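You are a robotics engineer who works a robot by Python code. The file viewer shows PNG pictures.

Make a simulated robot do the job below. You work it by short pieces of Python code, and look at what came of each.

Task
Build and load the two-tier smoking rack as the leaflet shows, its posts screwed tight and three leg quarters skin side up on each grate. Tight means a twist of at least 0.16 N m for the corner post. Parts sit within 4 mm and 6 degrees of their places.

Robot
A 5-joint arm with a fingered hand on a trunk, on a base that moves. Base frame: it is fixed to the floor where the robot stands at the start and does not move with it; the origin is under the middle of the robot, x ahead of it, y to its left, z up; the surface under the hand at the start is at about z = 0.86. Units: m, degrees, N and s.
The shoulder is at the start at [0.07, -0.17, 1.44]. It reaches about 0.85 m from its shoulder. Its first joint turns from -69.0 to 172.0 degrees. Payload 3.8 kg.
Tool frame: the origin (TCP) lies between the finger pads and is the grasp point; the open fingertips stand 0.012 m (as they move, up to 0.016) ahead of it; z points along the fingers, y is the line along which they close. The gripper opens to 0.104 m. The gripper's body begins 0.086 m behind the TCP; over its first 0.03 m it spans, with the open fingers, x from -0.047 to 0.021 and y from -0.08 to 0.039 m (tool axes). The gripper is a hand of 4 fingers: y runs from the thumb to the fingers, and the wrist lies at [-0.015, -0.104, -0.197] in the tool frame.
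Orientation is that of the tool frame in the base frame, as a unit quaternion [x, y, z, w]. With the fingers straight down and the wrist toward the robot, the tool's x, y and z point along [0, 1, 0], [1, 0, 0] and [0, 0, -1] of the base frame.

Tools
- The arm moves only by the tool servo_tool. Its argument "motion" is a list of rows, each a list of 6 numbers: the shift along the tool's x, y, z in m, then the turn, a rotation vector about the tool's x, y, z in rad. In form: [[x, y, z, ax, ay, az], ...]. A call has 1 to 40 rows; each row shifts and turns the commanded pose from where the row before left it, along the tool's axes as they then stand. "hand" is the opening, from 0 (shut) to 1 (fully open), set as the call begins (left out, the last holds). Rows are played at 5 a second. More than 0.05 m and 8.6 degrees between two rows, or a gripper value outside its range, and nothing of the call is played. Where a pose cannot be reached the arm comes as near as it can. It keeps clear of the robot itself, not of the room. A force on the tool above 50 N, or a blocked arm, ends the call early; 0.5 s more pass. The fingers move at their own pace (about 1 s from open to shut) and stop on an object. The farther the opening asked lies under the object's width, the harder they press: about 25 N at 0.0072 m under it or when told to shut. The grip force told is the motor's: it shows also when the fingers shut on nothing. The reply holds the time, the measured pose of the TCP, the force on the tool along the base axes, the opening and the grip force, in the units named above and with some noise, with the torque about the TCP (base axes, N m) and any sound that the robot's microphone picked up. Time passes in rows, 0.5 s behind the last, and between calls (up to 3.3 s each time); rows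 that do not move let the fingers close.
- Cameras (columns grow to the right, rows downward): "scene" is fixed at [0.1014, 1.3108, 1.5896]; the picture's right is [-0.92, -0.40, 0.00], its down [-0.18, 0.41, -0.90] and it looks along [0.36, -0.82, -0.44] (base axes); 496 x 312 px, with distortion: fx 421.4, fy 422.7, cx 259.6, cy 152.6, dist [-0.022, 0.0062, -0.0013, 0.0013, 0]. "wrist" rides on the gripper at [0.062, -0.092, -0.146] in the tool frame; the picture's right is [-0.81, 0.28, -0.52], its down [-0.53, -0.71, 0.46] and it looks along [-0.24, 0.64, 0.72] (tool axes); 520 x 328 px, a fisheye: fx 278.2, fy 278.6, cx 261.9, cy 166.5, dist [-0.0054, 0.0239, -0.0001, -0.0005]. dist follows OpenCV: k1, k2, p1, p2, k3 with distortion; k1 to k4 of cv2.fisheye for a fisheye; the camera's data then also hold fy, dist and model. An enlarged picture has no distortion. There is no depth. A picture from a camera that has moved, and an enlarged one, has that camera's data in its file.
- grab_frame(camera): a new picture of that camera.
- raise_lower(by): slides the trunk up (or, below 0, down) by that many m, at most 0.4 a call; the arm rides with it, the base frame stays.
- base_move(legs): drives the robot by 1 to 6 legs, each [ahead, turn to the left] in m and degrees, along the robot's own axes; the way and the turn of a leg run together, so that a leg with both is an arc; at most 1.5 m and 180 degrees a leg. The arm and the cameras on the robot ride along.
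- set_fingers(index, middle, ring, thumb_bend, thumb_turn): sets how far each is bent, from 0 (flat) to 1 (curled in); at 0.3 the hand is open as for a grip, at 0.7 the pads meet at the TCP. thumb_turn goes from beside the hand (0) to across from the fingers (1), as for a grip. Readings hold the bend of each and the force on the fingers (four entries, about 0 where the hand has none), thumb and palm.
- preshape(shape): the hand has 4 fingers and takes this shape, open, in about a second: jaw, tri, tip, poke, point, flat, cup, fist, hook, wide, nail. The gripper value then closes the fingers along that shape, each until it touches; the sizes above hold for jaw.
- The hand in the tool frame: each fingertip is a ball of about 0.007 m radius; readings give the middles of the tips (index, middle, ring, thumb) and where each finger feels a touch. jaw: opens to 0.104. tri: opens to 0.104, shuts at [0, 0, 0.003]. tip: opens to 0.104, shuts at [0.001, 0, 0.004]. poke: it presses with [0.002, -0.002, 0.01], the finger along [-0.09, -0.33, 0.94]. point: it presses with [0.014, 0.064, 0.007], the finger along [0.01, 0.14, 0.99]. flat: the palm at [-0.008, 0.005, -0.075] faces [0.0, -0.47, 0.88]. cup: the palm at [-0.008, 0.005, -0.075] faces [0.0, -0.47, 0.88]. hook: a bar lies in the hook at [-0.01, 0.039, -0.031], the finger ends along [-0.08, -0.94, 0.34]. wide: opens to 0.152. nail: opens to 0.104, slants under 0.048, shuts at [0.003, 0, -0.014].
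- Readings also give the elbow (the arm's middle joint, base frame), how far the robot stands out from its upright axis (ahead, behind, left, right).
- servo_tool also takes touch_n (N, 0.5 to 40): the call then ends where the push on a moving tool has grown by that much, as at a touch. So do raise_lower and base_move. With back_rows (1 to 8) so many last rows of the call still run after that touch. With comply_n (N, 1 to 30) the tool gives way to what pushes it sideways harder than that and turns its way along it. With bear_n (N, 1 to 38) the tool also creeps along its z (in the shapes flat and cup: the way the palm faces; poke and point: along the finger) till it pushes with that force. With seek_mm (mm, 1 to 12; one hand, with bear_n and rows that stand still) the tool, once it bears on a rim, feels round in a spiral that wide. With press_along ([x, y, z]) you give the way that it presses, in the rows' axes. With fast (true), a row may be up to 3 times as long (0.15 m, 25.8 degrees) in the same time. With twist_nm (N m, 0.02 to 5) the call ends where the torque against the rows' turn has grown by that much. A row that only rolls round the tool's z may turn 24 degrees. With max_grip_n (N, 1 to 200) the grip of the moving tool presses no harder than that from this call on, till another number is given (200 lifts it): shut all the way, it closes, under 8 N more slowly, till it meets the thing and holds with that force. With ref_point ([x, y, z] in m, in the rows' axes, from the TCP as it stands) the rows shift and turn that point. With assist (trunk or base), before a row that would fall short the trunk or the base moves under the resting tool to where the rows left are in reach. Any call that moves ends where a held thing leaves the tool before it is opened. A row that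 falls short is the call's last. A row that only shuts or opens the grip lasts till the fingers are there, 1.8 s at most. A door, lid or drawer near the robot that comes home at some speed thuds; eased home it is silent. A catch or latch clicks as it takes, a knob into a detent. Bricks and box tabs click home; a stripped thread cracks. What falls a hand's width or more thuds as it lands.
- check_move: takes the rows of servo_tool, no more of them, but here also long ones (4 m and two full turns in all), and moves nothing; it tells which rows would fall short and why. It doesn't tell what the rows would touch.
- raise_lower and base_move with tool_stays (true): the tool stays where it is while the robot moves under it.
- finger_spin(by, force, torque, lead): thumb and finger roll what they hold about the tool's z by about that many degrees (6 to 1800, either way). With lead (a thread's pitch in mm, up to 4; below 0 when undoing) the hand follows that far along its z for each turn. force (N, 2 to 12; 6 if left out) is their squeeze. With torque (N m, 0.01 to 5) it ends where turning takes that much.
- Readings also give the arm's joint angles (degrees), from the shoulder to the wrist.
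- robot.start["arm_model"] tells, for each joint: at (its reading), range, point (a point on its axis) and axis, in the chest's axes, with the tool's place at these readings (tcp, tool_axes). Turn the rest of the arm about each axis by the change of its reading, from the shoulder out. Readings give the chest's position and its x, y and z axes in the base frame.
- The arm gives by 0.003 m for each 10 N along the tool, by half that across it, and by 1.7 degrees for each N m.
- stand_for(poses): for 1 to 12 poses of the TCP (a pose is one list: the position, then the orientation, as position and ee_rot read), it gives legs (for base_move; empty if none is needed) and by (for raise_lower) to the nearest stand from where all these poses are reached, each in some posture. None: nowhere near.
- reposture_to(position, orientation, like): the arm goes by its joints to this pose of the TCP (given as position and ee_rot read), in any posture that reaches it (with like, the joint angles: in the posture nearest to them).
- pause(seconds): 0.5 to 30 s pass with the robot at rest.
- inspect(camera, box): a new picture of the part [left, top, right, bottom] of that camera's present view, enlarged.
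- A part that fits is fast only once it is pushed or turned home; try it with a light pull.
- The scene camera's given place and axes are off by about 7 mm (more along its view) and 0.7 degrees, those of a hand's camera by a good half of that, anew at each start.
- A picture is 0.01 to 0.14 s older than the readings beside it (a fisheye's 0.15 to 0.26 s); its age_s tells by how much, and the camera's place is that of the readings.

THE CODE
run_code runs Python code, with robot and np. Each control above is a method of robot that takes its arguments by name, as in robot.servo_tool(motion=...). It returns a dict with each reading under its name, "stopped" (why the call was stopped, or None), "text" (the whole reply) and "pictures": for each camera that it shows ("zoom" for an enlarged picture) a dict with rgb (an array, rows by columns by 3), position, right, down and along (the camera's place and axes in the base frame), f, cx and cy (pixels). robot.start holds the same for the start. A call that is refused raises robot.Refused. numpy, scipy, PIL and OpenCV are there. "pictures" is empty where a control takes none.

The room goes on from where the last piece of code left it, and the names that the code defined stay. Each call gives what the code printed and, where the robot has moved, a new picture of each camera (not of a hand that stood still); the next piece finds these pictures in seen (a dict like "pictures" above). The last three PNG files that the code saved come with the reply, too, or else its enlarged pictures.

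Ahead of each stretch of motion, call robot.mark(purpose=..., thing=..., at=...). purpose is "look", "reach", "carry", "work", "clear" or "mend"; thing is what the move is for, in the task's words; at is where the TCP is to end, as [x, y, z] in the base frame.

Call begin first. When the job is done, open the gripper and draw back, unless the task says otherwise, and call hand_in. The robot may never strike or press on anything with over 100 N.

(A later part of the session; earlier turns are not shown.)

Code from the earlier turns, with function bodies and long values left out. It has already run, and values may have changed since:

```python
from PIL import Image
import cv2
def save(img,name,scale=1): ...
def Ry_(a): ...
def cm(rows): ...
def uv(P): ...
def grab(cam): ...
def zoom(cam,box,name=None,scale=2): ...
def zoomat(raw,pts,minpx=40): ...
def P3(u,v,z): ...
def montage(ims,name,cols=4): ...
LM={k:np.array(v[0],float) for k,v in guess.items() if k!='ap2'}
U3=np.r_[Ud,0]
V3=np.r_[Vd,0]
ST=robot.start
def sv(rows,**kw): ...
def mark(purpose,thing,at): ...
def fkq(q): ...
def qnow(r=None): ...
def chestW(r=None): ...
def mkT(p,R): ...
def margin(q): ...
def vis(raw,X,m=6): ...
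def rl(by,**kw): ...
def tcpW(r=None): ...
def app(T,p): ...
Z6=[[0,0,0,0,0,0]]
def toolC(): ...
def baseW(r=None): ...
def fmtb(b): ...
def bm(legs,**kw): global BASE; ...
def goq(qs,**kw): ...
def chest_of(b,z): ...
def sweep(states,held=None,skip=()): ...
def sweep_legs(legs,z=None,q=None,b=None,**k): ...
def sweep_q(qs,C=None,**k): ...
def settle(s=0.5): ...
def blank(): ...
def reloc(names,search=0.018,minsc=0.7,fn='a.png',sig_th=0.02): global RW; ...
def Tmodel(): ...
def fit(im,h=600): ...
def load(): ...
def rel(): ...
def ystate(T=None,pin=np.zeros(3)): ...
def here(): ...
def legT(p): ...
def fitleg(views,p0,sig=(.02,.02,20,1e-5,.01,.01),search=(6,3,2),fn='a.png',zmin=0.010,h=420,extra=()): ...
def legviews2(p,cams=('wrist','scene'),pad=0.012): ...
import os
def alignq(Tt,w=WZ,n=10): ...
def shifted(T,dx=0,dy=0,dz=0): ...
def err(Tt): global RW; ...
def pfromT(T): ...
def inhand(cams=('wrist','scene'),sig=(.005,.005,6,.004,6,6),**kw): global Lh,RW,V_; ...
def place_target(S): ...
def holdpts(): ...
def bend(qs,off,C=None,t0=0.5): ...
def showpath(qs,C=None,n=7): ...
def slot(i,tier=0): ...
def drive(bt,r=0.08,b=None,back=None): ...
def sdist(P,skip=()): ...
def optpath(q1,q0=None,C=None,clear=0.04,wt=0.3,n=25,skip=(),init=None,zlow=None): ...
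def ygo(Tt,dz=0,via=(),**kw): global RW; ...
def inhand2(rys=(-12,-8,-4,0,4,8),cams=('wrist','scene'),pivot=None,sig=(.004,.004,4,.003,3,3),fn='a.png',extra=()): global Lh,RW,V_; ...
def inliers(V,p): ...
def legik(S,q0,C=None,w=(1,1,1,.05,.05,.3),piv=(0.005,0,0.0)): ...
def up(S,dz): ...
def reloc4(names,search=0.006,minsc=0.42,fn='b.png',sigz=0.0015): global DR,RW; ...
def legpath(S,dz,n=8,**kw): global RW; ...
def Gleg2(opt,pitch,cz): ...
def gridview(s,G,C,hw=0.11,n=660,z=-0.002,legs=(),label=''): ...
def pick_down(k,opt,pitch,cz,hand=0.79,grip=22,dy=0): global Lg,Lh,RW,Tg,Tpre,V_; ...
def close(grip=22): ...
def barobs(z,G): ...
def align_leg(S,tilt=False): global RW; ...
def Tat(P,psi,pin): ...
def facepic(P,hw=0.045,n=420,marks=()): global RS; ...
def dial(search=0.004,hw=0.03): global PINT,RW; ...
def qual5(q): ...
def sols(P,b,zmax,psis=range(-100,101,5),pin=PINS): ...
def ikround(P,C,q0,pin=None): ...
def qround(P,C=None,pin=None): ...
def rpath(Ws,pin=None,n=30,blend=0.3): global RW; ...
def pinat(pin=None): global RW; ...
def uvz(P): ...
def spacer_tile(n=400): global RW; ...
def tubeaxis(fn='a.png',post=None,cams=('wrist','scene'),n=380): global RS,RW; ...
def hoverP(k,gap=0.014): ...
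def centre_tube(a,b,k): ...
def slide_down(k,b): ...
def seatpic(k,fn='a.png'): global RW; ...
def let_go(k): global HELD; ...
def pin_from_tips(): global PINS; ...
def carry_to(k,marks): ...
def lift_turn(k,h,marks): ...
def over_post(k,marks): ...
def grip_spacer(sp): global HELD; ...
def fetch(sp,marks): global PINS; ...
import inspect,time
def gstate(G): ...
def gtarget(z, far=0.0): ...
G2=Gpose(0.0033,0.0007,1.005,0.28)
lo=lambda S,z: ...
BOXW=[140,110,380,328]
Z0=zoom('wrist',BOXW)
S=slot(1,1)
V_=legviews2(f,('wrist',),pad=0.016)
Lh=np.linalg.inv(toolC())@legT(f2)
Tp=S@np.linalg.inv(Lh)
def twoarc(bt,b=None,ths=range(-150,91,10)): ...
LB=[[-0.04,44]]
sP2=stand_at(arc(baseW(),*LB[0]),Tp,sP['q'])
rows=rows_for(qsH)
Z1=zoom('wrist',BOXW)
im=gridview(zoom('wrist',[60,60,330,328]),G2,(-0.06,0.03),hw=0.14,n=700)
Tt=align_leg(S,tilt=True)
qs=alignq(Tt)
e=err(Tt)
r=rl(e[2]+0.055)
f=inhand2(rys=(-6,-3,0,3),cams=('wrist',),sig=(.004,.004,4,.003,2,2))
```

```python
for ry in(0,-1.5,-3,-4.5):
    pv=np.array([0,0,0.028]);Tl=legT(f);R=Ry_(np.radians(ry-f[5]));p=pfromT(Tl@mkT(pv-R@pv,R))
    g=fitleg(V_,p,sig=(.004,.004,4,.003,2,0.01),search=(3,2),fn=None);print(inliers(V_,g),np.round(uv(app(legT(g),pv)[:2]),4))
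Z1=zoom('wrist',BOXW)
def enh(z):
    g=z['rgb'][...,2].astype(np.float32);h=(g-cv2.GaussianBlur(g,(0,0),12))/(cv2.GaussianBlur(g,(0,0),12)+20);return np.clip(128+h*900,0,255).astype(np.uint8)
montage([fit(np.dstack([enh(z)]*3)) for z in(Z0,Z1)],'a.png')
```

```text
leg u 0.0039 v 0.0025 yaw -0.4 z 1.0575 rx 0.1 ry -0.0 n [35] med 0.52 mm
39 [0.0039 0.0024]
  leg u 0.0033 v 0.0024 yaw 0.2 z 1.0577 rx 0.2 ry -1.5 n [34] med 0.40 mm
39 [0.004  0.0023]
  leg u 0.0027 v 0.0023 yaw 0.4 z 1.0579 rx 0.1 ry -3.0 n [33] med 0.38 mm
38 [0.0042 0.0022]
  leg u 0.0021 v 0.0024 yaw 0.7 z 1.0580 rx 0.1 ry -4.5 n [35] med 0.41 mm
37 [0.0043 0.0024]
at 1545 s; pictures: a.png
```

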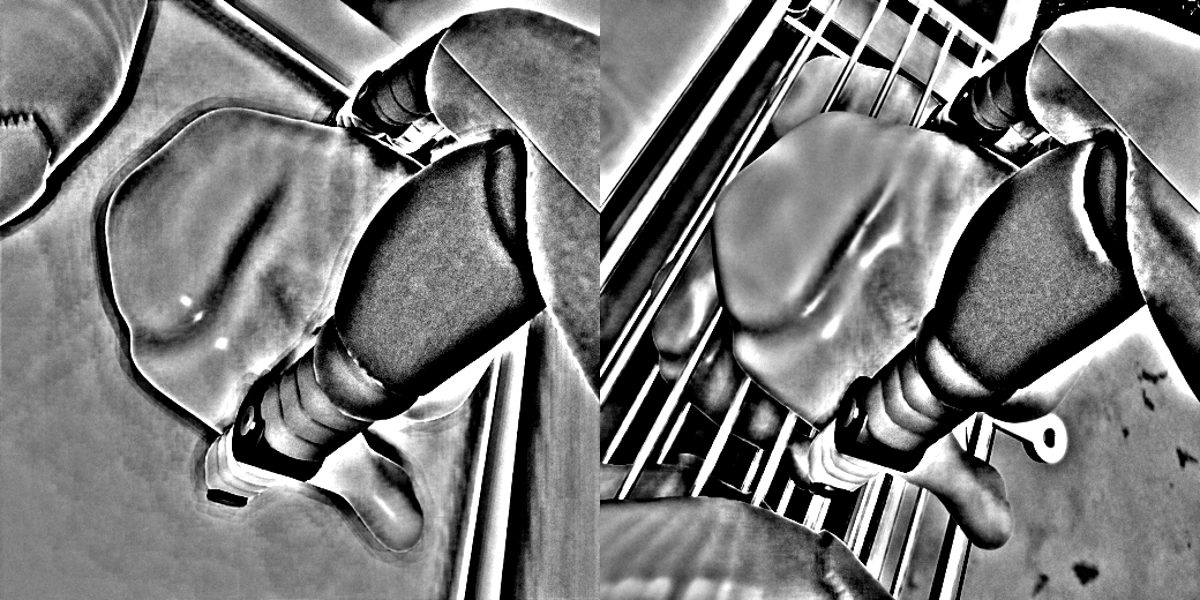

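```python
g=fitleg(V_,np.r_[0.0037,0.0024,0,1.0576,0.1,-0.5],sig=(.004,.004,4,.002,0.5,0.01),search=(3,2),fn=None);Lh=np.linalg.inv(toolC())@legT(g)
S2=S.copy();S2[:3,3]-=0.0003*U3
Tt=align_leg(S2);qs=alignq(Tt);r=goq(qs);e=err(Tt)
r=rl(e[2]+0.009,touch_n=5);print(r['stopped']);settle();rel();e=err(Tt)
o=reloc4(['c2FR','th2','Tab2'],bars=(G2,[(-0.18,-0.13)]))
V_=legviews2(pfromT(toolC()@Lh),('wrist',),pad=0.016);g=fitleg(V_,pfromT(toolC()@Lh),sig=(.004,.004,4,.002,0.7,0.7),search=(3,2),fn='a.png',h=480)
```

```text
leg u 0.0037 v 0.0024 yaw -0.1 z 1.0576 rx 0.1 ry -0.5 n [38] med 0.44 mm
  shift mm [-1.  -1.7] dz 0.0037 q [ 67.7  80.7  30.6 -98.   49. ]
t1545.8 uvz [-0.0005  0.01    1.0835] psi_t -91.6 tilt 8.5 F [0.2, 0.6, -4.3] Tq [0.02, -0.04, 0.0] w 0.0943 gf 22.1 chz 1.1937 q [67.8, 80.7, 30.6, -98.0, 48.9] base [0.2163, 0.8479, 6.6]  
    {'touch': [[0.006, 0.0452, -0.0156], [-0.0117, 0.0474, 0.0046], [-0.0284, 0.0505, -0.0025], [0.0003, -0.0496, -0.0028]], "joints allow a turn about the tool's z of": [0.0, 0.0]}
  to go uvz mm [  0.9   0.8 -58.9] rot(u,v,z) [ 0.  -0.1  0.1]
t1549.6 uvz [-0.0018  0.0097  1.0336] psi_t -91.6 tilt 8.6 F [0.4, 0.0, -3.5] Tq [0.0, -0.06, 0.02] w 0.0943 gf 22.0 chz 1.1464 q [67.7, 80.6, 30.3, -97.8, 49.0] base [0.2163, 0.8479, 6.6]  
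    {'touch': [[0.0055, 0.044, -0.0153], [-0.0114, 0.0483, 0.0039], [-0.0283, 0.051, -0.0019], [-0.0008, -0.0496, -0.0028]]}
None
   Fu 0.1 Fv 0.0 Fz -4.0 [5.2, 7.7, 5.2, 0.1, 17.8, 0.0] [[0.006, 0.0436, -0.0151], [-0.0115, 0.0475, 0.0037], [-0.0287, 0.0515, -0.0025], [0.0003, -0.0493, -0.0032]] [[0.0056, 0.0546, 0.0034], [-0.0005, -0.0563, 0.0029]]
  to go uvz mm [-0.7 -0.7 -8.2] rot(u,v,z) [-0.  -0.   0.1]
  reloc4 ['c2FR', 'th2', 'Tab2'] uvz mm [-0.1 -1.   0.1] deg 0.03 res [0.6 1.1 0.1] bars [0, 0] rms 0.00 DRz 0.0003
  leg u 0.0032 v -0.0003 yaw 0.6 z 1.0114 rx 0.1 ry -0.5 n [33] med 0.42 mm
at 1550 s; pictures: scene, wrist, b.png, a.png
```

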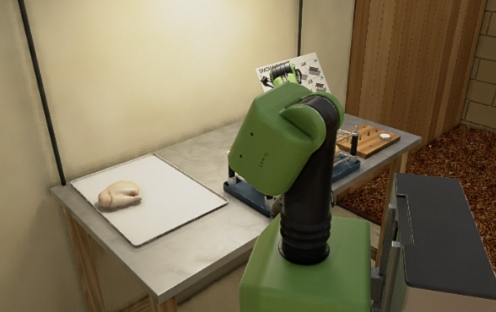

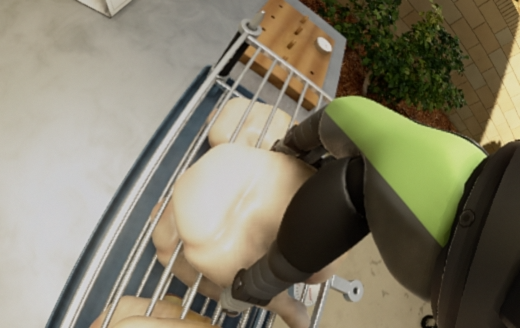

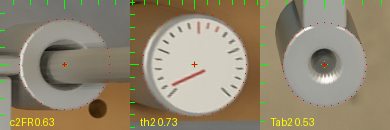

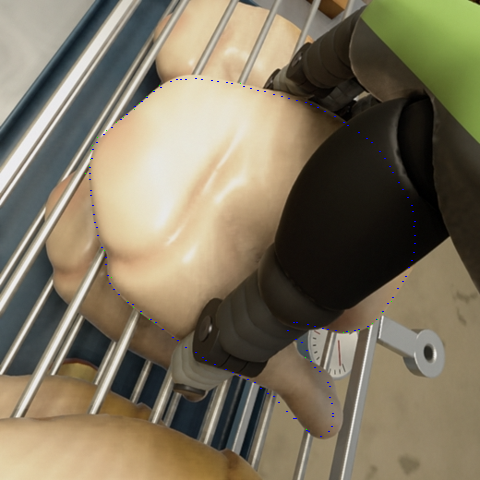

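```python
Lh=np.linalg.inv(toolC())@legT(g)
r=rl(-0.0095,touch_n=9);print(r['stopped']);settle();load();rel()
RW=grab('wrist');V_=legviews2(pfromT(toolC()@Lh),('wrist',),pad=0.016);g=fitleg(V_,pfromT(toolC()@Lh),sig=(.004,.004,4,.002,0.7,0.7),search=(3,2),fn='a.png',h=480)
```

```text
t1551.4 uvz [-0.0016  0.0081  1.026 ] psi_t -91.4 tilt 8.6 F [-0.3, 0.1, -3.2] Tq [-0.06, -0.05, -0.04] w 0.0943 gf 21.8 chz 1.1359 q [67.8, 80.7, 30.6, -98.0, 48.9] base [0.2163, 0.8479, 6.6]  
    {'touch': [[0.0065, 0.044, -0.0146], [-0.0123, 0.0478, 0.0051], [-0.0286, 0.051, -0.001], [-0.0003, -0.0495, -0.0031]]}
None
   Fz -2.91 Fu 0.25 Fv -0.13  load at u 5.9 v -18.5 mm  Tz 0.00 [5.2, 7.6, 5.3, 0.0, 17.9, 0.1]
   Fu 0.2 Fv -0.1 Fz -2.9 [5.2, 7.6, 5.3, 0.0, 17.9, 0.1] [[0.0053, 0.0453, -0.0147], [-0.0117, 0.0479, 0.0044], [-0.0285, 0.0511, -0.0008], [-0.0001, -0.0498, -0.0028]] [[0.0056, 0.0546, 0.0034], [-0.0005, -0.0563, 0.0029]]
  leg u 0.0021 v -0.0007 yaw 1.3 z 1.0034 rx 0.3 ry -0.7 n [35] med 0.51 mm
at 1552 s; pictures: scene, wrist, a.png
```

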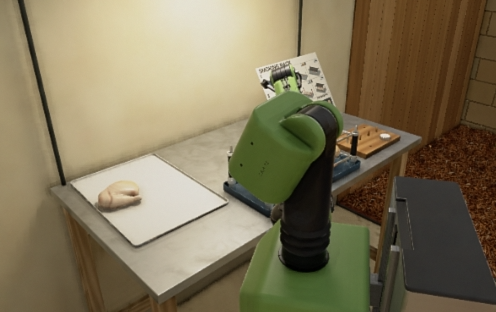

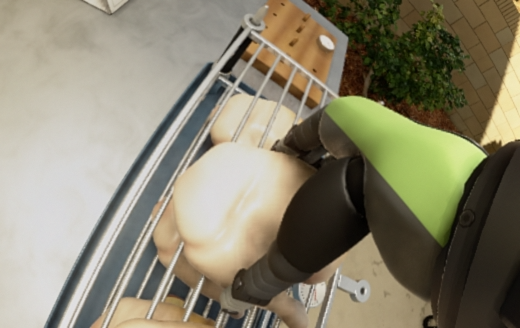

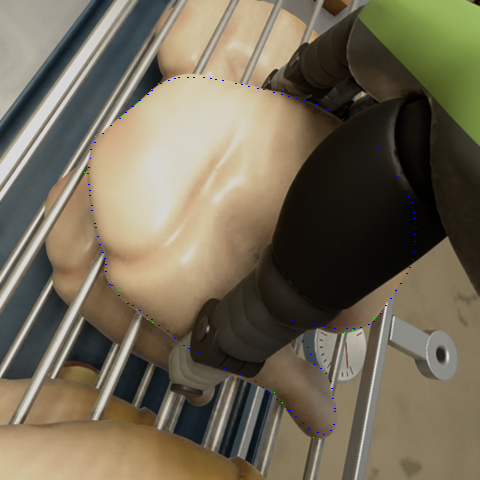

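```python
r=rl(-0.0028,touch_n=9);print(r['stopped']);settle();load();rel()
assert ST['mean force'][2]>-2.2
mark('clear','leg quarter',P3(0,0.008,1.12))
r=sv(Z6*4,hand=0.725);rel()
r=rl(0.04,touch_n=4);print(r['stopped']);rel()
r=rl(0.06);settle();HELD=np.zeros((0,3))
o=reloc4(['c2FR','th2','Tab2','thL','c2NR'],bars=(G2,[(-0.18,-0.08)]))
V_=legviews2(pfromT(S),('wrist',),pad=0.016);g=fitleg(V_,pfromT(S),sig=(.004,.004,4,.0005,1,1),search=(4,3,2),fn='a.png',h=480)
```

```text
t1552.9 uvz [0.0008 0.008  1.0253] psi_t -91.6 tilt 8.5 F [0.3, -1.7, 2.8] Tq [0.07, -0.05, 0.05] w 0.0931 gf 21.6 chz 1.1324 q [67.9, 80.8, 31.0, -98.3, 48.8] base [0.2163, 0.8479, 6.6]  
    {'touch': [[0.0057, 0.0456, -0.0142], [-0.0116, 0.0482, 0.0056], [-0.0282, 0.0507, -0.001], [0.0006, -0.0485, -0.0031]]}
None
   Fz 3.72 Fu -1.41 Fv 1.41  load at u 57.9 v 12.5 mm  Tz 0.04 [12.2, 7.2, 1.2, 0.1, 20.5, 0.1]
   Fu -1.4 Fv 1.4 Fz 3.7 [12.2, 7.2, 1.2, 0.1, 20.5, 0.1] [[0.0072, 0.0449, -0.0127], [-0.0117, 0.0474, 0.0039], [-0.0275, 0.0496, 0.0015], [-0.0003, -0.0498, -0.0027]] [[0.0054, 0.0495, 0.0058], [0.0002, -0.0519, 0.0037]]
t1557.2 uvz [0.0011 0.0081 1.025 ] psi_t -91.5 tilt 8.4 F [-0.1, -0.1, 0.3] Tq [0.0, 0.02, 0.0] w 0.1111 gf 0.0 chz 1.1324 q [67.6, 80.7, 31.2, -98.5, 48.8] base [0.2163, 0.8479, 6.6]  
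    {'mean force': [0.08, -0.24, -0.3], "joints allow a turn about the tool's z of": [0.0, 0.0]}
   Fu -0.2 Fv 0.2 Fz -0.3 [0.1, 0.1, 0.0, 0.1, 0.0, 0.1] None [[0.0057, 0.0621, 0.0008], [-0.0006, -0.0625, 0.0004]]
t1560.2 uvz [0.001  0.0083 1.0637] psi_t -91.6 tilt 8.3 F [0.5, 0.2, 0.0] Tq [0.01, 0.03, 0.02] w 0.1111 gf 0.1 chz 1.1699 q [67.6, 80.8, 31.5, -98.7, 48.7] base [0.2163, 0.8479, 6.6]  
None
   Fu 0.4 Fv 0.4 Fz 0.0 [0.1, 0.0, 0.0, 0.0, 0.0, 0.1] None [[0.0057, 0.0621, 0.0008], [-0.0006, -0.0625, 0.0004]]
t1561.5 uvz [0.0007 0.0086 1.1238] psi_t -91.6 tilt 8.5 F [-0.1, 0.6, -0.3] Tq [0.02, 0.02, -0.01] w 0.1111 gf 0.0 chz 1.2318 q [67.6, 80.7, 31.0, -98.4, 48.8] base [0.2163, 0.8479, 6.6]  
  reloc4 ['c2FR', 'th2'] uvz mm [ 0.7 -0.2 -0. ] deg -0.06 res [0.4 0.9] bars [5, 0] rms 0.59 DRz 0.0002
  leg u 0.0048 v -0.0017 yaw -1.9 z 1.0030 rx 0.1 ry -0.1 n [42] med 0.36 mm
at 1562 s; pictures: scene, wrist, b.png, a.png
```

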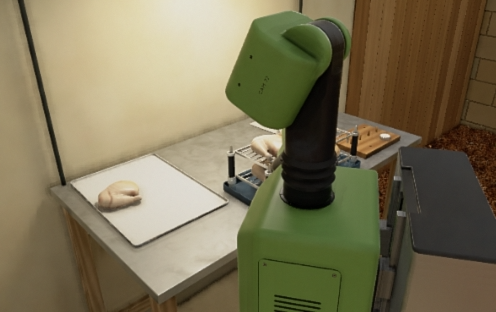

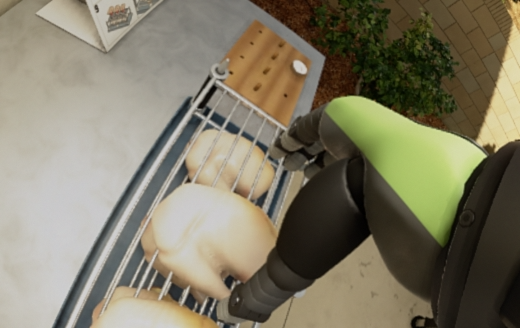

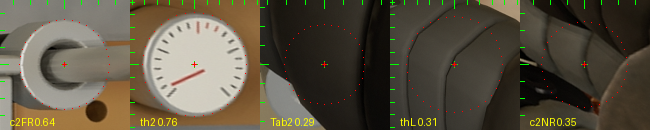

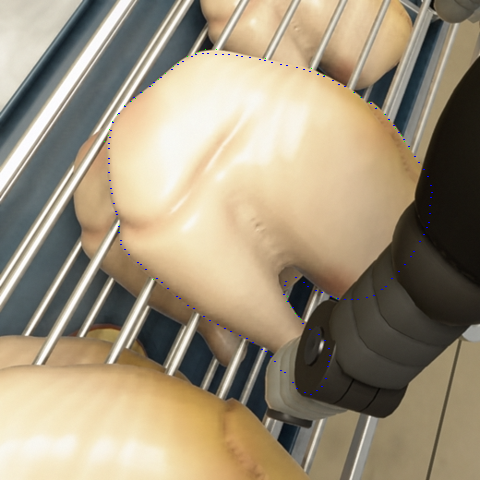

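```python
Vw=V_;g1=g.copy()
for p in ([0.003,0.0005,0.4,1.003,0,0],[0.005,-0.002,-2,1.003,0,0],[0.004,0,-1,1.003,0,0]):
    g=fitleg(Vw,np.array(p),sig=(.004,.004,4,.0005,1,1),search=(3,2),fn=None)
r=rl(1.485-ST['chest position'][2]);settle()
RS=grab('scene');z=zoomat(RS,np.array([P3(a,b,c) for a in(-0.22,0.22) for b in(-0.1,0.1) for c in(0.95,1.07)]));save(z['rgb'],'a.png',2)
```

```text
leg u 0.0047 v -0.0017 yaw -2.2 z 1.0030 rx 0.1 ry -0.1 n [46] med 0.53 mm
  leg u 0.0047 v -0.0016 yaw -2.2 z 1.0030 rx 0.1 ry -0.0 n [46] med 0.49 mm
  leg u 0.0047 v -0.0016 yaw -2.5 z 1.0030 rx 0.1 ry -0.1 n [44] med 0.52 mm
t1565.4 uvz [0.0001 0.0069 1.3761] psi_t -91.6 tilt 8.5 F [0.2, 0.1, -0.6] Tq [-0.03, -0.04, 0.01] w 0.1111 gf 0.1 chz 1.4851 q [67.6, 80.7, 31.0, -98.4, 48.8] base [0.2163, 0.8479, 6.6]
at 1566 s; pictures: scene, wrist, a.png
```

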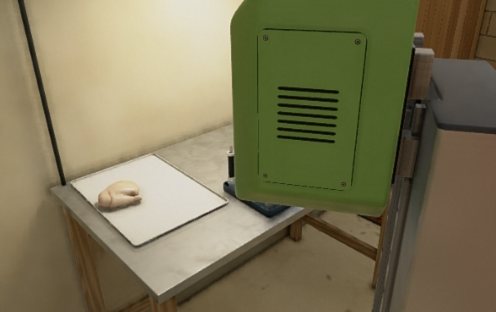

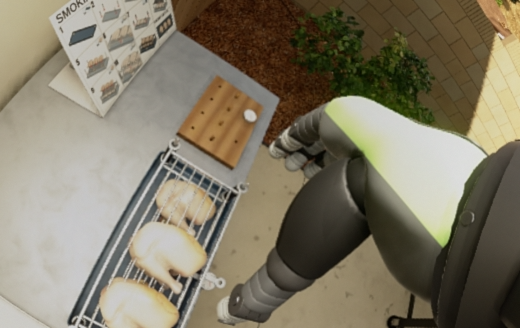

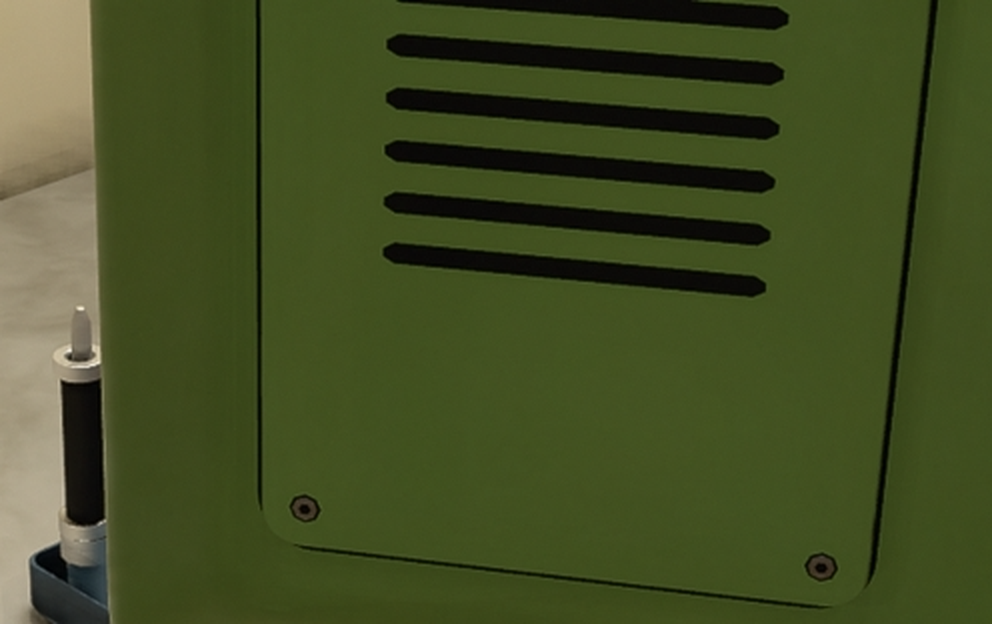

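```python
o=reloc4(['c2FR','c2NR','c2FL','Tab2','th2','thL'],bars=(G2,[(-0.18,-0.08)]))
ims=[]
for i in(0,1):
    Si=slot(i,1);V_=legviews2(pfromT(Si),('wrist',),pad=0.016);g=fitleg(V_,pfromT(Si),sig=(.004,.004,4,.0005,1,1),search=(4,3,2),fn='t.png',h=560);ims.append(Image.open('t.png').copy());print(np.round(pfromT(Si),4))
os.remove('t.png');montage(ims,'a.png')
```

```text
reloc4 ['c2FR', 'c2NR', 'Tab2', 'th2', 'thL'] uvz mm [-0.1  0.1  0.1] deg 0.10 res [0.3 0.3 0.2 0.6 0.7] bars [8, 0] rms 0.50 DRz 0.0004
  leg u 0.1264 v 0.0018 yaw 1.6 z 1.0084 rx -0.1 ry -0.1 n [138] med 0.50 mm
[ 0.1269 -0.0003  0.45    1.003   0.      0.    ]
  leg u 0.0041 v -0.0024 yaw -1.3 z 1.0030 rx -0.0 ry -0.1 n [89] med 0.40 mm
[0.0029 0.0003 0.45   1.003  0.     0.    ]
at 1566 s; pictures: b.png, a.png
```

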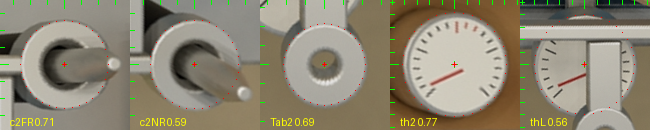

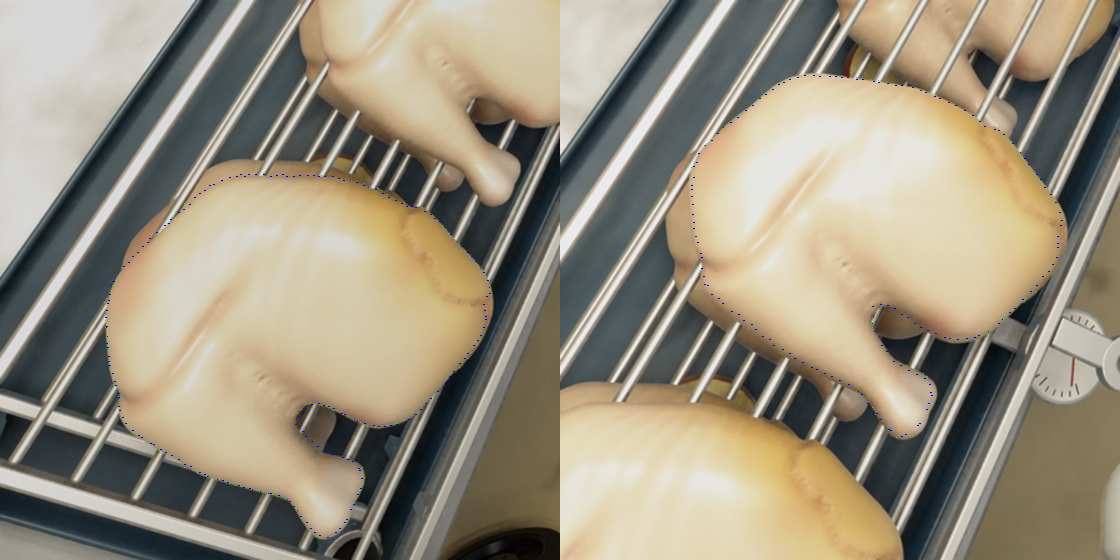

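```python
gm=np.array([0.0044,-0.002,-1.7,1.003,0,0]);Lg=legT(gm);Tg=Lg@Gleg2('a2',-7.5,0.019);Tg=shifted(Tg,dy=-0.001);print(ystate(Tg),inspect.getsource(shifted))
mark('mend','leg quarter',Tg[:3,3])
qs=alignq(Tg);goq(qs);e=err(Tg)
r=rl(e[2]+0.075);settle()
o=reloc4(['c2FR','th2','Tab2','thL'],bars=(G2,[(-0.18,-0.08)]))
V_=legviews2(gm,('wrist',),pad=0.016);g=fitleg(V_,gm,sig=(.004,.004,4,.0005,1,1),search=(3,2),fn='a.png',h=480);e=err(Tg)
```

```text
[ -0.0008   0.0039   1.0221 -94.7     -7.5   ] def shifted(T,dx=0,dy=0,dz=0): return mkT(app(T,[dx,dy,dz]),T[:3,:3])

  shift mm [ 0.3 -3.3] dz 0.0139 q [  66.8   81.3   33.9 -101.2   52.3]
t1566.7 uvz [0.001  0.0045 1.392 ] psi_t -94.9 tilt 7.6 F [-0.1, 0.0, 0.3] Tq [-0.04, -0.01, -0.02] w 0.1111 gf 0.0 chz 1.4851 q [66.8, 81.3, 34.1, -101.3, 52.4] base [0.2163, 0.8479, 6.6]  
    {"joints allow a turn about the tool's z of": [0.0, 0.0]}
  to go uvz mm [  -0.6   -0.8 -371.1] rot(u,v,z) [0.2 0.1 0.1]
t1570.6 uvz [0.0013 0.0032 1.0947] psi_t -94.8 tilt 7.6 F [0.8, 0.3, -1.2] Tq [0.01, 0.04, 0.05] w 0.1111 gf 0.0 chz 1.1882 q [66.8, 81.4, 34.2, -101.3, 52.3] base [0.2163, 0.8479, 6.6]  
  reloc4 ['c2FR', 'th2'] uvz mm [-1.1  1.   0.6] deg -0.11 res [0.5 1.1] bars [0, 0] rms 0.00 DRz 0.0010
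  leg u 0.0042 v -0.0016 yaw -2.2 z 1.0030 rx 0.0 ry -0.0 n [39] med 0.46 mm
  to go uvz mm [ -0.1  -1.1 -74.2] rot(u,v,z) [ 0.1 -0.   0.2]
at 1571 s; pictures: scene, wrist, b.png, a.png
```

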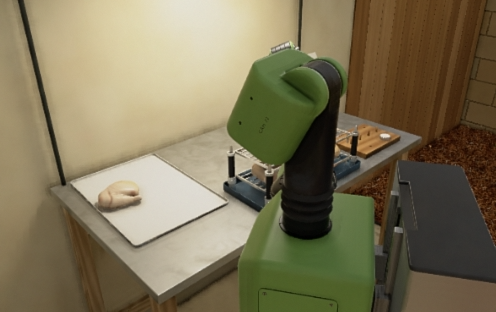

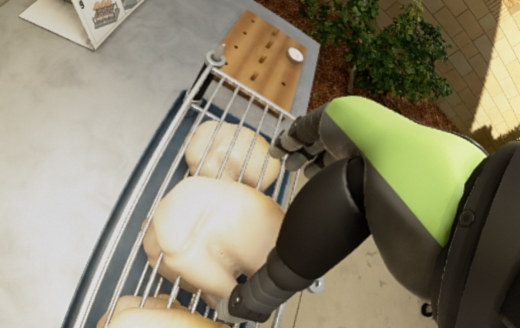

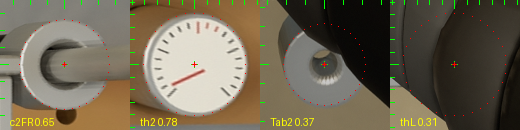

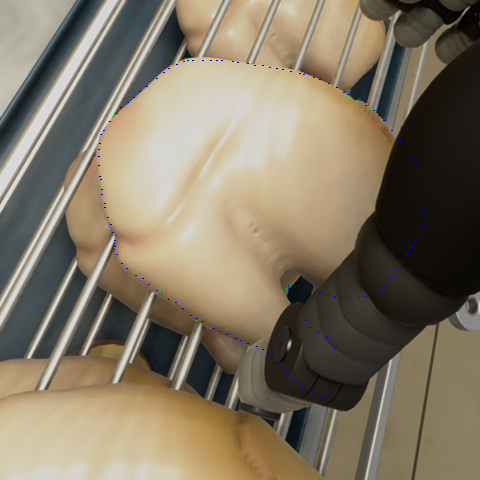

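```python
r=rl(e[2],touch_n=3);print(r['stopped']);settle();rel();e=err(Tg)
o=reloc4(['c2FR','th2','Tab2'])
V_=legviews2(gm,('wrist',),pad=0.016);g0=fitleg(V_,gm,sig=(.004,.004,4,.0005,0.5,0.5),search=(3,2),fn=None);Zb=zoom('wrist',BOXW)
assert abs(e[2])<0.003
close(22);load()
V_=legviews2(gm,('wrist',),pad=0.016);g=fitleg(V_,g0,sig=(.004,.004,4,.001,1,1),search=(3,2),fn='a.png',h=480);Zc=zoom('wrist',BOXW)
montage([fit(Zb['rgb']),fit(Zc['rgb'])],'c.png')
```

```text
t1576.2 uvz [0.0003 0.0045 1.022 ] psi_t -95.0 tilt 7.5 F [-0.8, -0.8, 0.2] Tq [-0.04, 0.02, -0.02] w 0.1111 gf 0.1 chz 1.1153 q [66.8, 81.4, 34.0, -101.3, 52.3] base [0.2163, 0.8479, 6.6]  
None
   Fu 0.0 Fv -0.2 Fz -0.1 [0.1, 0.0, 0.0, 0.1, 0.0, 0.0] None [[0.0057, 0.0621, 0.0008], [-0.0006, -0.0625, 0.0004]]
  to go uvz mm [ 0.3  0.1 -1.2] rot(u,v,z) [ 0.  -0.1  0.3]
  reloc4 ['c2FR', 'th2', 'Tab2'] uvz mm [ 0.4  1.3 -1. ] deg 0.06 res [0.6 1.1 0.1] bars [0, 0] rms 0.00 DRz -0.0000
  leg u 0.0042 v -0.0020 yaw -1.7 z 1.0030 rx 0.0 ry 0.0 n [23] med 0.54 mm
t1578.3 uvz [0.0017 0.0057 1.0219] psi_t -94.9 tilt 7.9 F [0.0, -0.6, 2.9] Tq [0.17, -0.15, 0.0] w 0.0912 gf 21.9 chz 1.1154 q [67.2, 81.4, 33.9, -101.4, 52.2] base [0.2163, 0.8479, 6.6]  
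    {'mean force': [-0.07, -0.68, 0.73], 'touch': [[0.0059, 0.0472, -0.0138], [-0.0113, 0.0467, 0.0026], [-0.0283, 0.0493, -0.0001], [0.0006, -0.0499, -0.0059]], "joints allow a turn about the tool's z of": [0.0, 0.0]}
   Fu -0.6 Fv 0.2 Fz 0.7 [12.9, 8.5, 1.9, 0.0, 23.9, 0.0] [[0.0059, 0.0472, -0.0138], [-0.0113, 0.0467, 0.0026], [-0.0283, 0.0493, -0.0001], [0.0006, -0.0499, -0.0059]] [[0.0056, 0.0512, 0.0051], [0.0008, -0.0539, 0.0024]]
   bend [0.35, 0.38, 0.34, 0.33, 0.97] ff [12.9, 8.5, 1.9, 0.0, 23.9, 0.0] 
   tips [[0.0056, 0.0512, 0.0051], [-0.0118, 0.049, 0.0034], [-0.0286, 0.0537, 0.0007], [0.0008, -0.0539, 0.0024]] 
   touch [[0.0059, 0.0472, -0.0138], [-0.0113, 0.0467, 0.0026], [-0.0283, 0.0493, -0.0001], [0.0006, -0.0499, -0.0059]]
   Fz 0.73 Fu -0.64 Fv 0.25  load at u 301.2 v 75.7 mm  Tz 0.00 [12.9, 8.5, 1.9, 0.0, 23.9, 0.0]
  leg u 0.0044 v -0.0018 yaw -1.2 z 1.0030 rx 0.1 ry 0.1 n [34] med 0.59 mm
at 1578 s; pictures: scene, wrist, b.png, a.png, c.png
```

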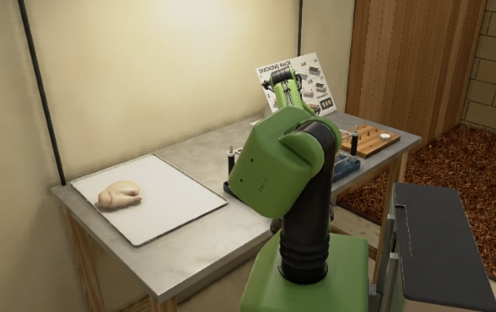

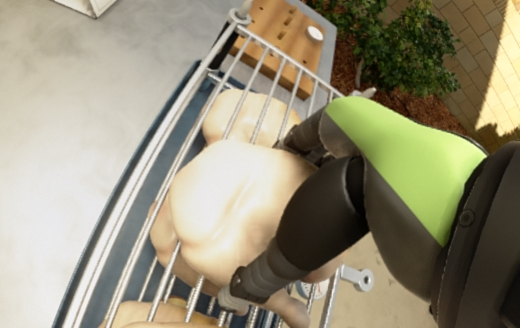

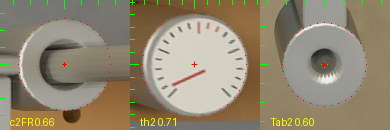

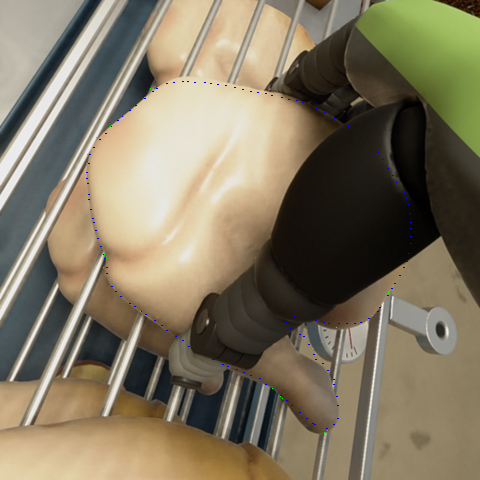

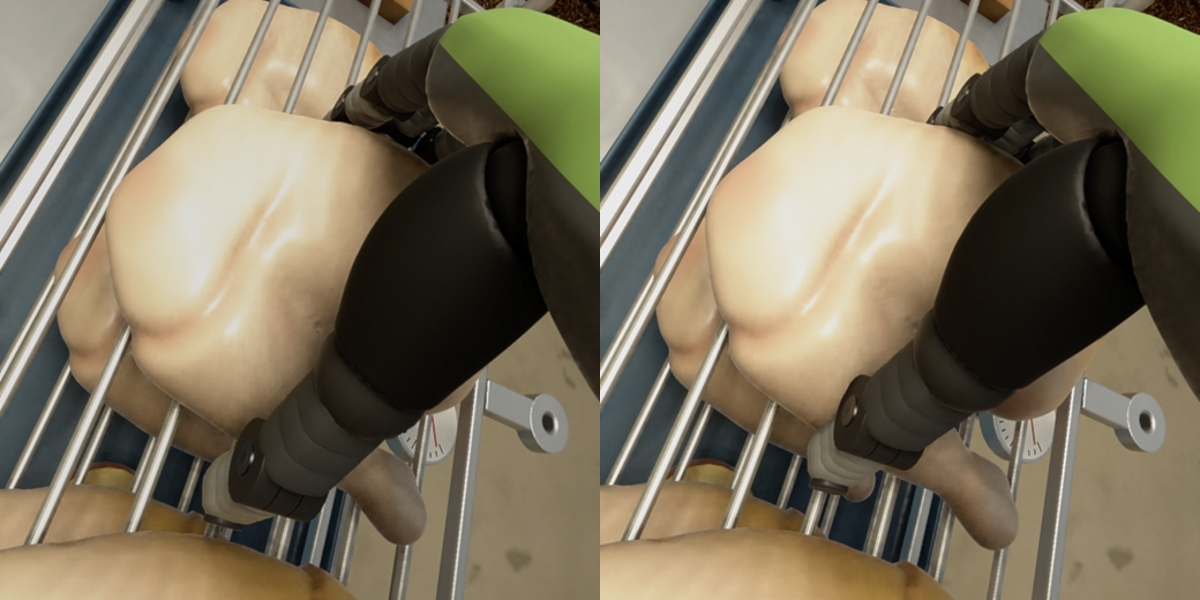

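```python
Lh=np.linalg.inv(toolC())@legT(np.array([0.0043,-0.0019,-1.5,1.003,0,0]));LhR=Lh.copy()
r=rl(0.008);settle();load();rel()
RW=grab('wrist');V_=legviews2(pfromT(toolC()@Lh),('wrist',),pad=0.016);g=fitleg(V_,pfromT(toolC()@Lh),sig=(.003,.003,3,.001,0.7,0.7),search=(3,2),fn=None);print(np.round(pfromT(toolC()@LhR),4))
Lh=np.linalg.inv(toolC())@legT(0.5*(g+pfromT(toolC()@LhR)))
S2=S.copy();S2[:3,3]+=-0.0004*U3+0.0003*V3
Tt=align_leg(S2);qs=alignq(Tt);print(pfromT(chestW()@fkq(qs[-1])@np.linalg.inv(Tmodel())@toolC()@Lh));blank()
```

```text
t1579.1 uvz [-0.0001  0.0072  1.0265] psi_t -95.1 tilt 7.6 F [1.0, 0.1, -3.9] Tq [0.02, -0.01, 0.0] w 0.0914 gf 22.2 chz 1.1233 q [66.9, 81.3, 33.7, -101.1, 52.4] base [0.2163, 0.8479, 6.6]  
    {'touch': [[0.006, 0.0463, -0.0148], [-0.012, 0.0464, 0.0033], [-0.0278, 0.0502, 0.0002], [0.001, -0.0496, -0.0047]]}
   Fz -4.39 Fu 0.12 Fv -0.06  load at u -2.2 v -9.1 mm  Tz 0.03 [13.4, 8.8, 2.1, 0.0, 23.7, 0.1]
   Fu 0.1 Fv -0.1 Fz -4.4 [13.4, 8.8, 2.1, 0.0, 23.7, 0.1] [[0.0067, 0.046, -0.0144], [-0.0121, 0.0466, 0.0026], [-0.0281, 0.0507, 0.0002], [0.0007, -0.0499, -0.0047]] [[0.0056, 0.0512, 0.0051], [0.0008, -0.0539, 0.0024]]
  leg u 0.0033 v 0.0009 yaw -1.4 z 1.0083 rx -0.1 ry -0.4 n [30] med 0.37 mm
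[ 0.0036  0.0011 -1.5081  1.0083 -0.1097 -0.3739]
  shift mm [-0.7  0.2] dz 0.0040 q [  67.5   81.5   34.2 -100.8   50.3]
[ 0.0026  0.0011  0.4499  1.0122 -0.1061 -0.3704]
at 1580 s; pictures: scene, wrist, z.png
```

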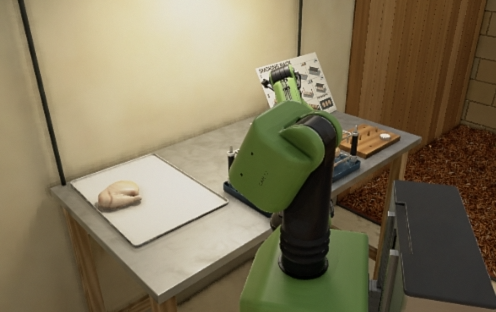

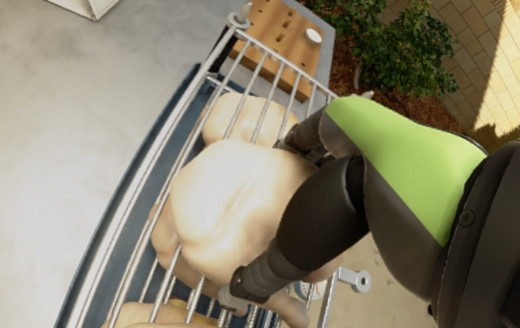

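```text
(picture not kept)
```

```python
for i in range(3):
    o=reloc4(['c2FR','th2','Tab2']);print(np.round(pfromT(toolC()@Lh),4))
```

```text
reloc4 ['c2FR', 'th2', 'Tab2'] uvz mm [ 0.9 -2.6 -1.1] deg 0.04 res [0.5 0.5 0.4] bars [0, 0] rms 0.00 DRz -0.0012
[ 0.0044 -0.0015 -1.4276  1.0071 -0.106  -0.3702]
  reloc4 ['c2FR', 'th2', 'Tab2'] uvz mm [0.  0.1 0.2] deg -0.01 res [0.7 0.6 0.3] bars [0, 0] rms 0.00 DRz -0.0009
[ 0.0044 -0.0015 -1.438   1.0074 -0.106  -0.3702]
  reloc4 ['c2FR', 'th2', 'Tab2'] uvz mm [-0.  0. -0.] deg -0.00 res [0.7 0.6 0.3] bars [0, 0] rms 0.00 DRz -0.0009
[ 0.0044 -0.0014 -1.4428  1.0074 -0.106  -0.3702]
at 1580 s; pictures: b.png
```

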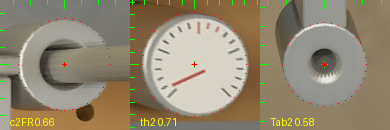

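```python
Tt=align_leg(S2);qs=alignq(Tt);r=goq(qs);settle()
for i in range(2): o=reloc4(['c2FR','th2','Tab2'])
V_=legviews2(pfromT(toolC()@Lh),('wrist',),pad=0.016);o=reloc4(['c2FR','th2','Tab2']);print(np.round(pfromT(toolC()@Lh),4));rel()
Zd=zoom('wrist',BOXW);montage([fit(Zc['rgb']),fit(Zd['rgb'])],'c.png')
```

```text
shift mm [-1.6  2.6] dz -0.0024 q [ 67.4  81.2  33.  -99.7  50.6]
t1581.0 uvz [-0.0019  0.0053  1.0253] psi_t -93.2 tilt 7.5 F [0.4, 0.2, -4.2] Tq [-0.02, -0.01, 0.02] w 0.0917 gf 22.0 chz 1.1233 q [67.5, 81.3, 33.4, -99.9, 50.7] base [0.2163, 0.8479, 6.6]  
    {'touch': [[0.006, 0.0453, -0.0146], [-0.0116, 0.047, 0.0038], [-0.0282, 0.05, -0.0017], [0.0, -0.0504, -0.0055]], "joints allow a turn about the tool's z of": [0.0, 0.0]}
  reloc4 ['c2FR', 'th2', 'Tab2'] uvz mm [-1.3  1.2  1.8] deg -0.07 res [0.4 0.6 0.2] bars [0, 0] rms 0.00 DRz 0.0009
  reloc4 ['c2FR', 'th2', 'Tab2'] uvz mm [-0.   0.1  0.1] deg -0.01 res [0.5 1.1 0.1] bars [0, 0] rms 0.00 DRz 0.0010
  reloc4 ['c2FR', 'th2', 'Tab2'] uvz mm [ 0. -0.  0.] deg 0.00 res [0.5 1.1 0.1] bars [0, 0] rms 0.00 DRz 0.0010
[ 0.0022  0.0007  0.3222  1.0072 -0.0073 -0.302 ]
   Fu 0.1 Fv 0.1 Fz -4.3 [13.4, 8.3, 2.2, 0.0, 22.4, 0.0] [[0.0059, 0.0446, -0.0149], [-0.0107, 0.0472, 0.0028], [-0.0282, 0.0501, 0.0], [0.0008, -0.0498, -0.0063]] [[0.0061, 0.0529, 0.0044], [-0.0001, -0.0555, 0.0024]]
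at 1581 s; pictures: scene, wrist, b.png, c.png
```

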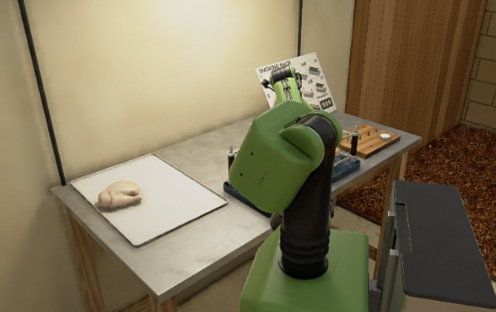

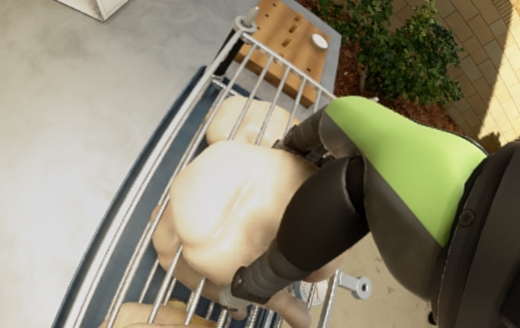

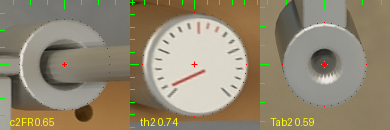

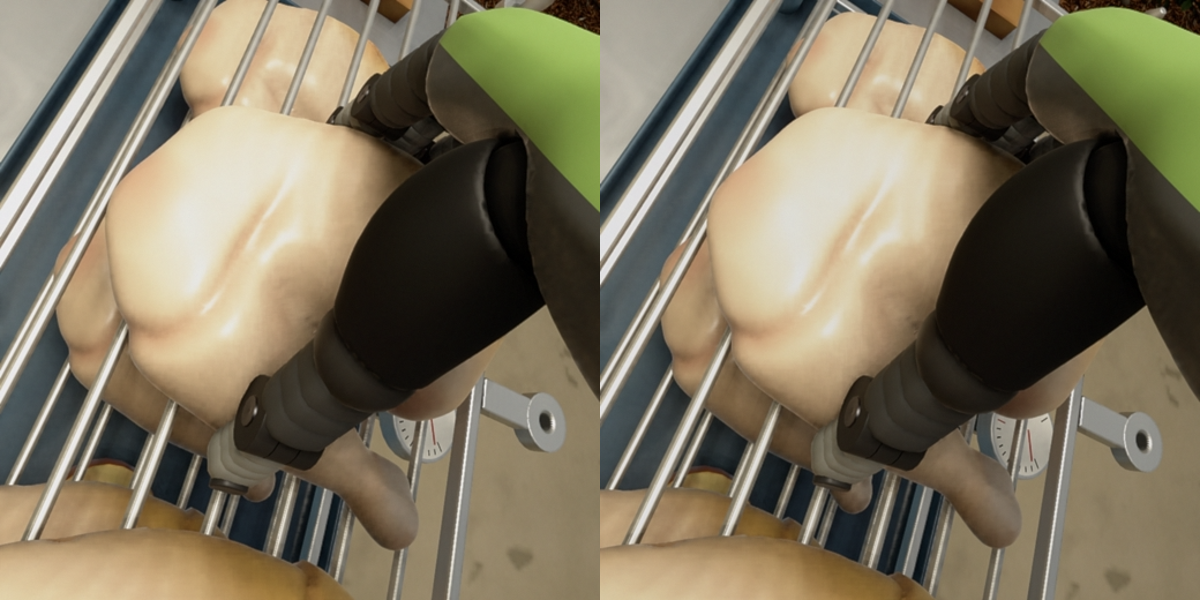

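```python
r=rl(-0.005,touch_n=7);print(r['stopped']);settle();load();rel()
for i in range(2): o=reloc4(['c2FR','th2','Tab2'])
print(np.round(pfromT(toolC()@Lh),4))
V_=legviews2(pfromT(toolC()@Lh),('wrist',),pad=0.016);g=fitleg(V_,pfromT(toolC()@Lh),sig=(.003,.003,3,.001,0.7,0.7),search=(3,2),fn='a.png',h=480)
```

```text
t1582.5 uvz [-0.0013  0.0081  1.0235] psi_t -93.2 tilt 7.7 F [-0.7, -1.2, -0.4] Tq [0.07, -0.13, 0.01] w 0.0933 gf 21.6 chz 1.1207 q [67.6, 81.2, 33.1, -99.9, 50.7] base [0.2163, 0.8479, 6.6]  
    {'touch': [[0.0053, 0.0456, -0.0148], [-0.0116, 0.0473, 0.0034], [-0.0273, 0.05, 0.0005], [0.001, -0.0502, -0.0063]]}
None
   Fz 0.48 Fu -1.91 Fv -0.00  load at u 243.6 v 108.9 mm  Tz -0.01 [14.6, 8.1, 2.3, 0.0, 22.7, 0.1]
   Fu -1.9 Fv -0.0 Fz 0.5 [14.6, 8.1, 2.3, 0.0, 22.7, 0.1] [[0.0062, 0.0451, -0.0149], [-0.0115, 0.0469, 0.0034], [-0.0283, 0.0505, 0.0004], [0.0012, -0.0504, -0.0061]] [[0.0061, 0.0529, 0.0044], [0.0014, -0.0543, 0.0026]]
  reloc4 ['c2FR', 'th2', 'Tab2'] uvz mm [ 0.7 -1.1 -0.1] deg 0.02 res [0.5 1.1 0.1] bars [0, 0] rms 0.00 DRz 0.0010
  reloc4 ['c2FR', 'th2', 'Tab2'] uvz mm [-0. -0. -0.] deg 0.00 res [0.5 1.1 0.1] bars [0, 0] rms 0.00 DRz 0.0010
[ 0.0026 -0.0001  0.26    1.0037  0.0242 -0.0559]
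  leg u 0.0027 v -0.0000 yaw 0.2 z 1.0037 rx 0.1 ry -0.1 n [36] med 0.40 mm
at 1583 s; pictures: scene, wrist, b.png, a.png
```

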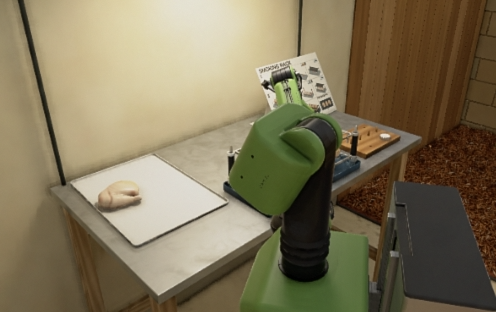

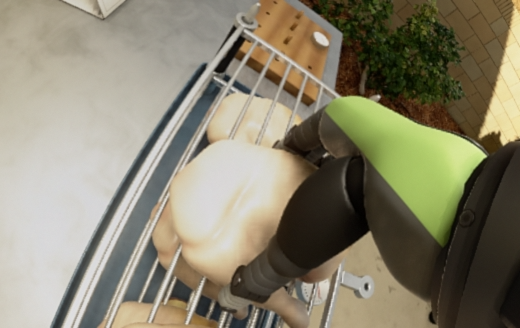

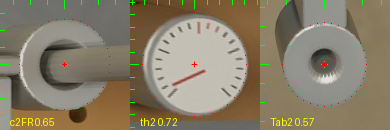

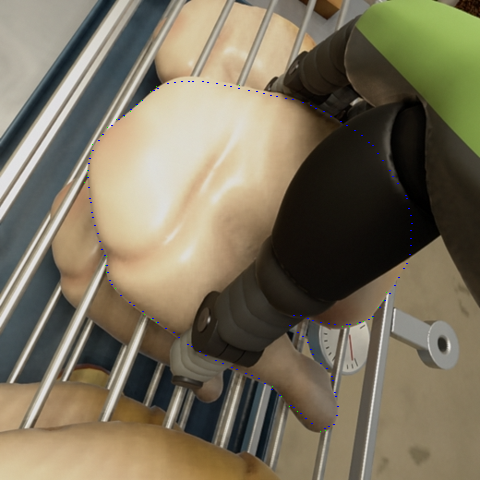

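```python
mark('clear','leg quarter',P3(0,0.008,1.12))
r=sv(Z6*4,hand=0.725);rel();settle()
for i in range(2): o=reloc4(['c2FR','th2','Tab2'])
V_=legviews2(g,('wrist',),pad=0.016);g=fitleg(V_,g,sig=(.003,.003,3,.0005,0.7,0.7),search=(3,2),fn='a.png',h=480)
```

```text
t1586.1 uvz [-0.0009  0.0064  1.0232] psi_t -93.1 tilt 7.9 F [0.6, -0.1, 0.7] Tq [0.0, -0.03, -0.04] w 0.1118 gf 0.0 chz 1.1206 q [67.7, 81.2, 33.0, -99.8, 50.6] base [0.2163, 0.8479, 6.6]  
    {'mean force': [0.01, -0.4, -0.29], "joints allow a turn about the tool's z of": [0.0, 0.0]}
   Fu -0.4 Fv 0.2 Fz -0.3 [0.0, 0.1, 0.0, 0.0, 0.1, 0.0] None [[0.0059, 0.0618, 0.0011], [-0.0001, -0.0615, 0.0004]]
  reloc4 ['c2FR', 'th2', 'Tab2'] uvz mm [ 0.  -0.1 -0.1] deg 0.01 res [0.6 1.  0.1] bars [0, 0] rms 0.00 DRz 0.0009
  reloc4 ['c2FR', 'th2', 'Tab2'] uvz mm [0. 0. 0.] deg -0.00 res [0.6 1.1 0.1] bars [0, 0] rms 0.00 DRz 0.0009
  leg u 0.0049 v -0.0004 yaw 0.7 z 1.0037 rx 0.1 ry -0.1 n [18] med 0.23 mm
at 1587 s; pictures: scene, wrist, b.png, a.png
```

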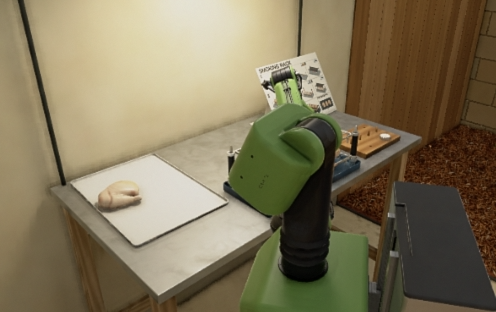

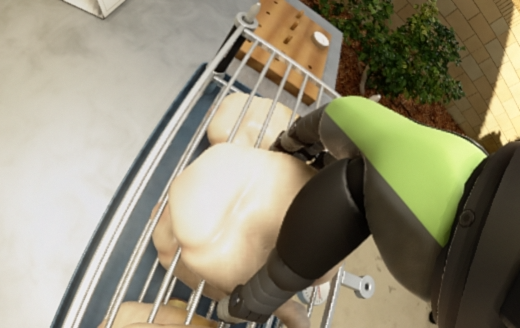

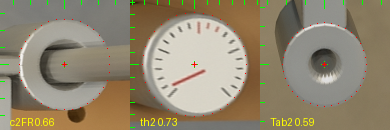

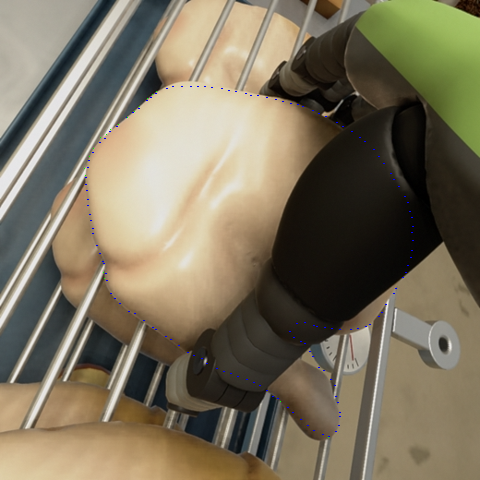

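```python
r=rl(0.04,touch_n=4);print(r['stopped']);r=rl(0.07);settle()
for i in range(2): o=reloc4(['c2FR','th2','Tab2'],bars=(G2,[(-0.18,-0.08)]))
V_=legviews2(g,('wrist',),pad=0.016)
for p in ([0.003,0.0005,0.4,1.003,0,0],[0.005,-0.001,0,1.003,0,0]):
    g=fitleg(V_,np.array(p),sig=(.004,.004,4,.0005,1,1),search=(3,2),fn='a.png',h=480)
g2=fitleg(V_,g,sig=(.004,.004,4,.001,4,4),search=(3,2),fn=None)
```

```text
t1589.6 uvz [-0.0017  0.0061  1.0642] psi_t -93.3 tilt 7.4 F [-0.8, -0.7, -0.1] Tq [0.01, -0.01, 0.0] w 0.1118 gf 0.0 chz 1.16 q [67.2, 81.2, 32.9, -99.5, 50.7] base [0.2163, 0.8479, 6.6]  
None
t1591.0 uvz [-0.0003  0.0081  1.1339] psi_t -93.2 tilt 7.5 F [0.9, 0.8, 0.5] Tq [0.01, -0.02, -0.06] w 0.1118 gf 0.1 chz 1.2283 q [67.2, 81.2, 33.1, -99.8, 50.8] base [0.2163, 0.8479, 6.6]  
  reloc4 ['c2FR', 'th2'] uvz mm [-0.7  0.4 -0.6] deg 0.01 res [0.5 0.9] bars [6, 0] rms 0.50 DRz 0.0003
  reloc4 ['c2FR', 'th2'] uvz mm [ 0. -0.  0.] deg 0.01 res [0.4 0.9] bars [6, 0] rms 0.51 DRz 0.0003
  leg u 0.0051 v 0.0003 yaw -1.1 z 1.0030 rx 0.1 ry -0.0 n [48] med 0.31 mm
  leg u 0.0052 v 0.0003 yaw -1.1 z 1.0030 rx 0.1 ry -0.0 n [44] med 0.26 mm
  leg u 0.0048 v 0.0015 yaw -0.4 z 1.0030 rx 3.4 ry -1.0 n [51] med 0.26 mm
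at 1592 s; pictures: scene, wrist, b.png, a.png
```

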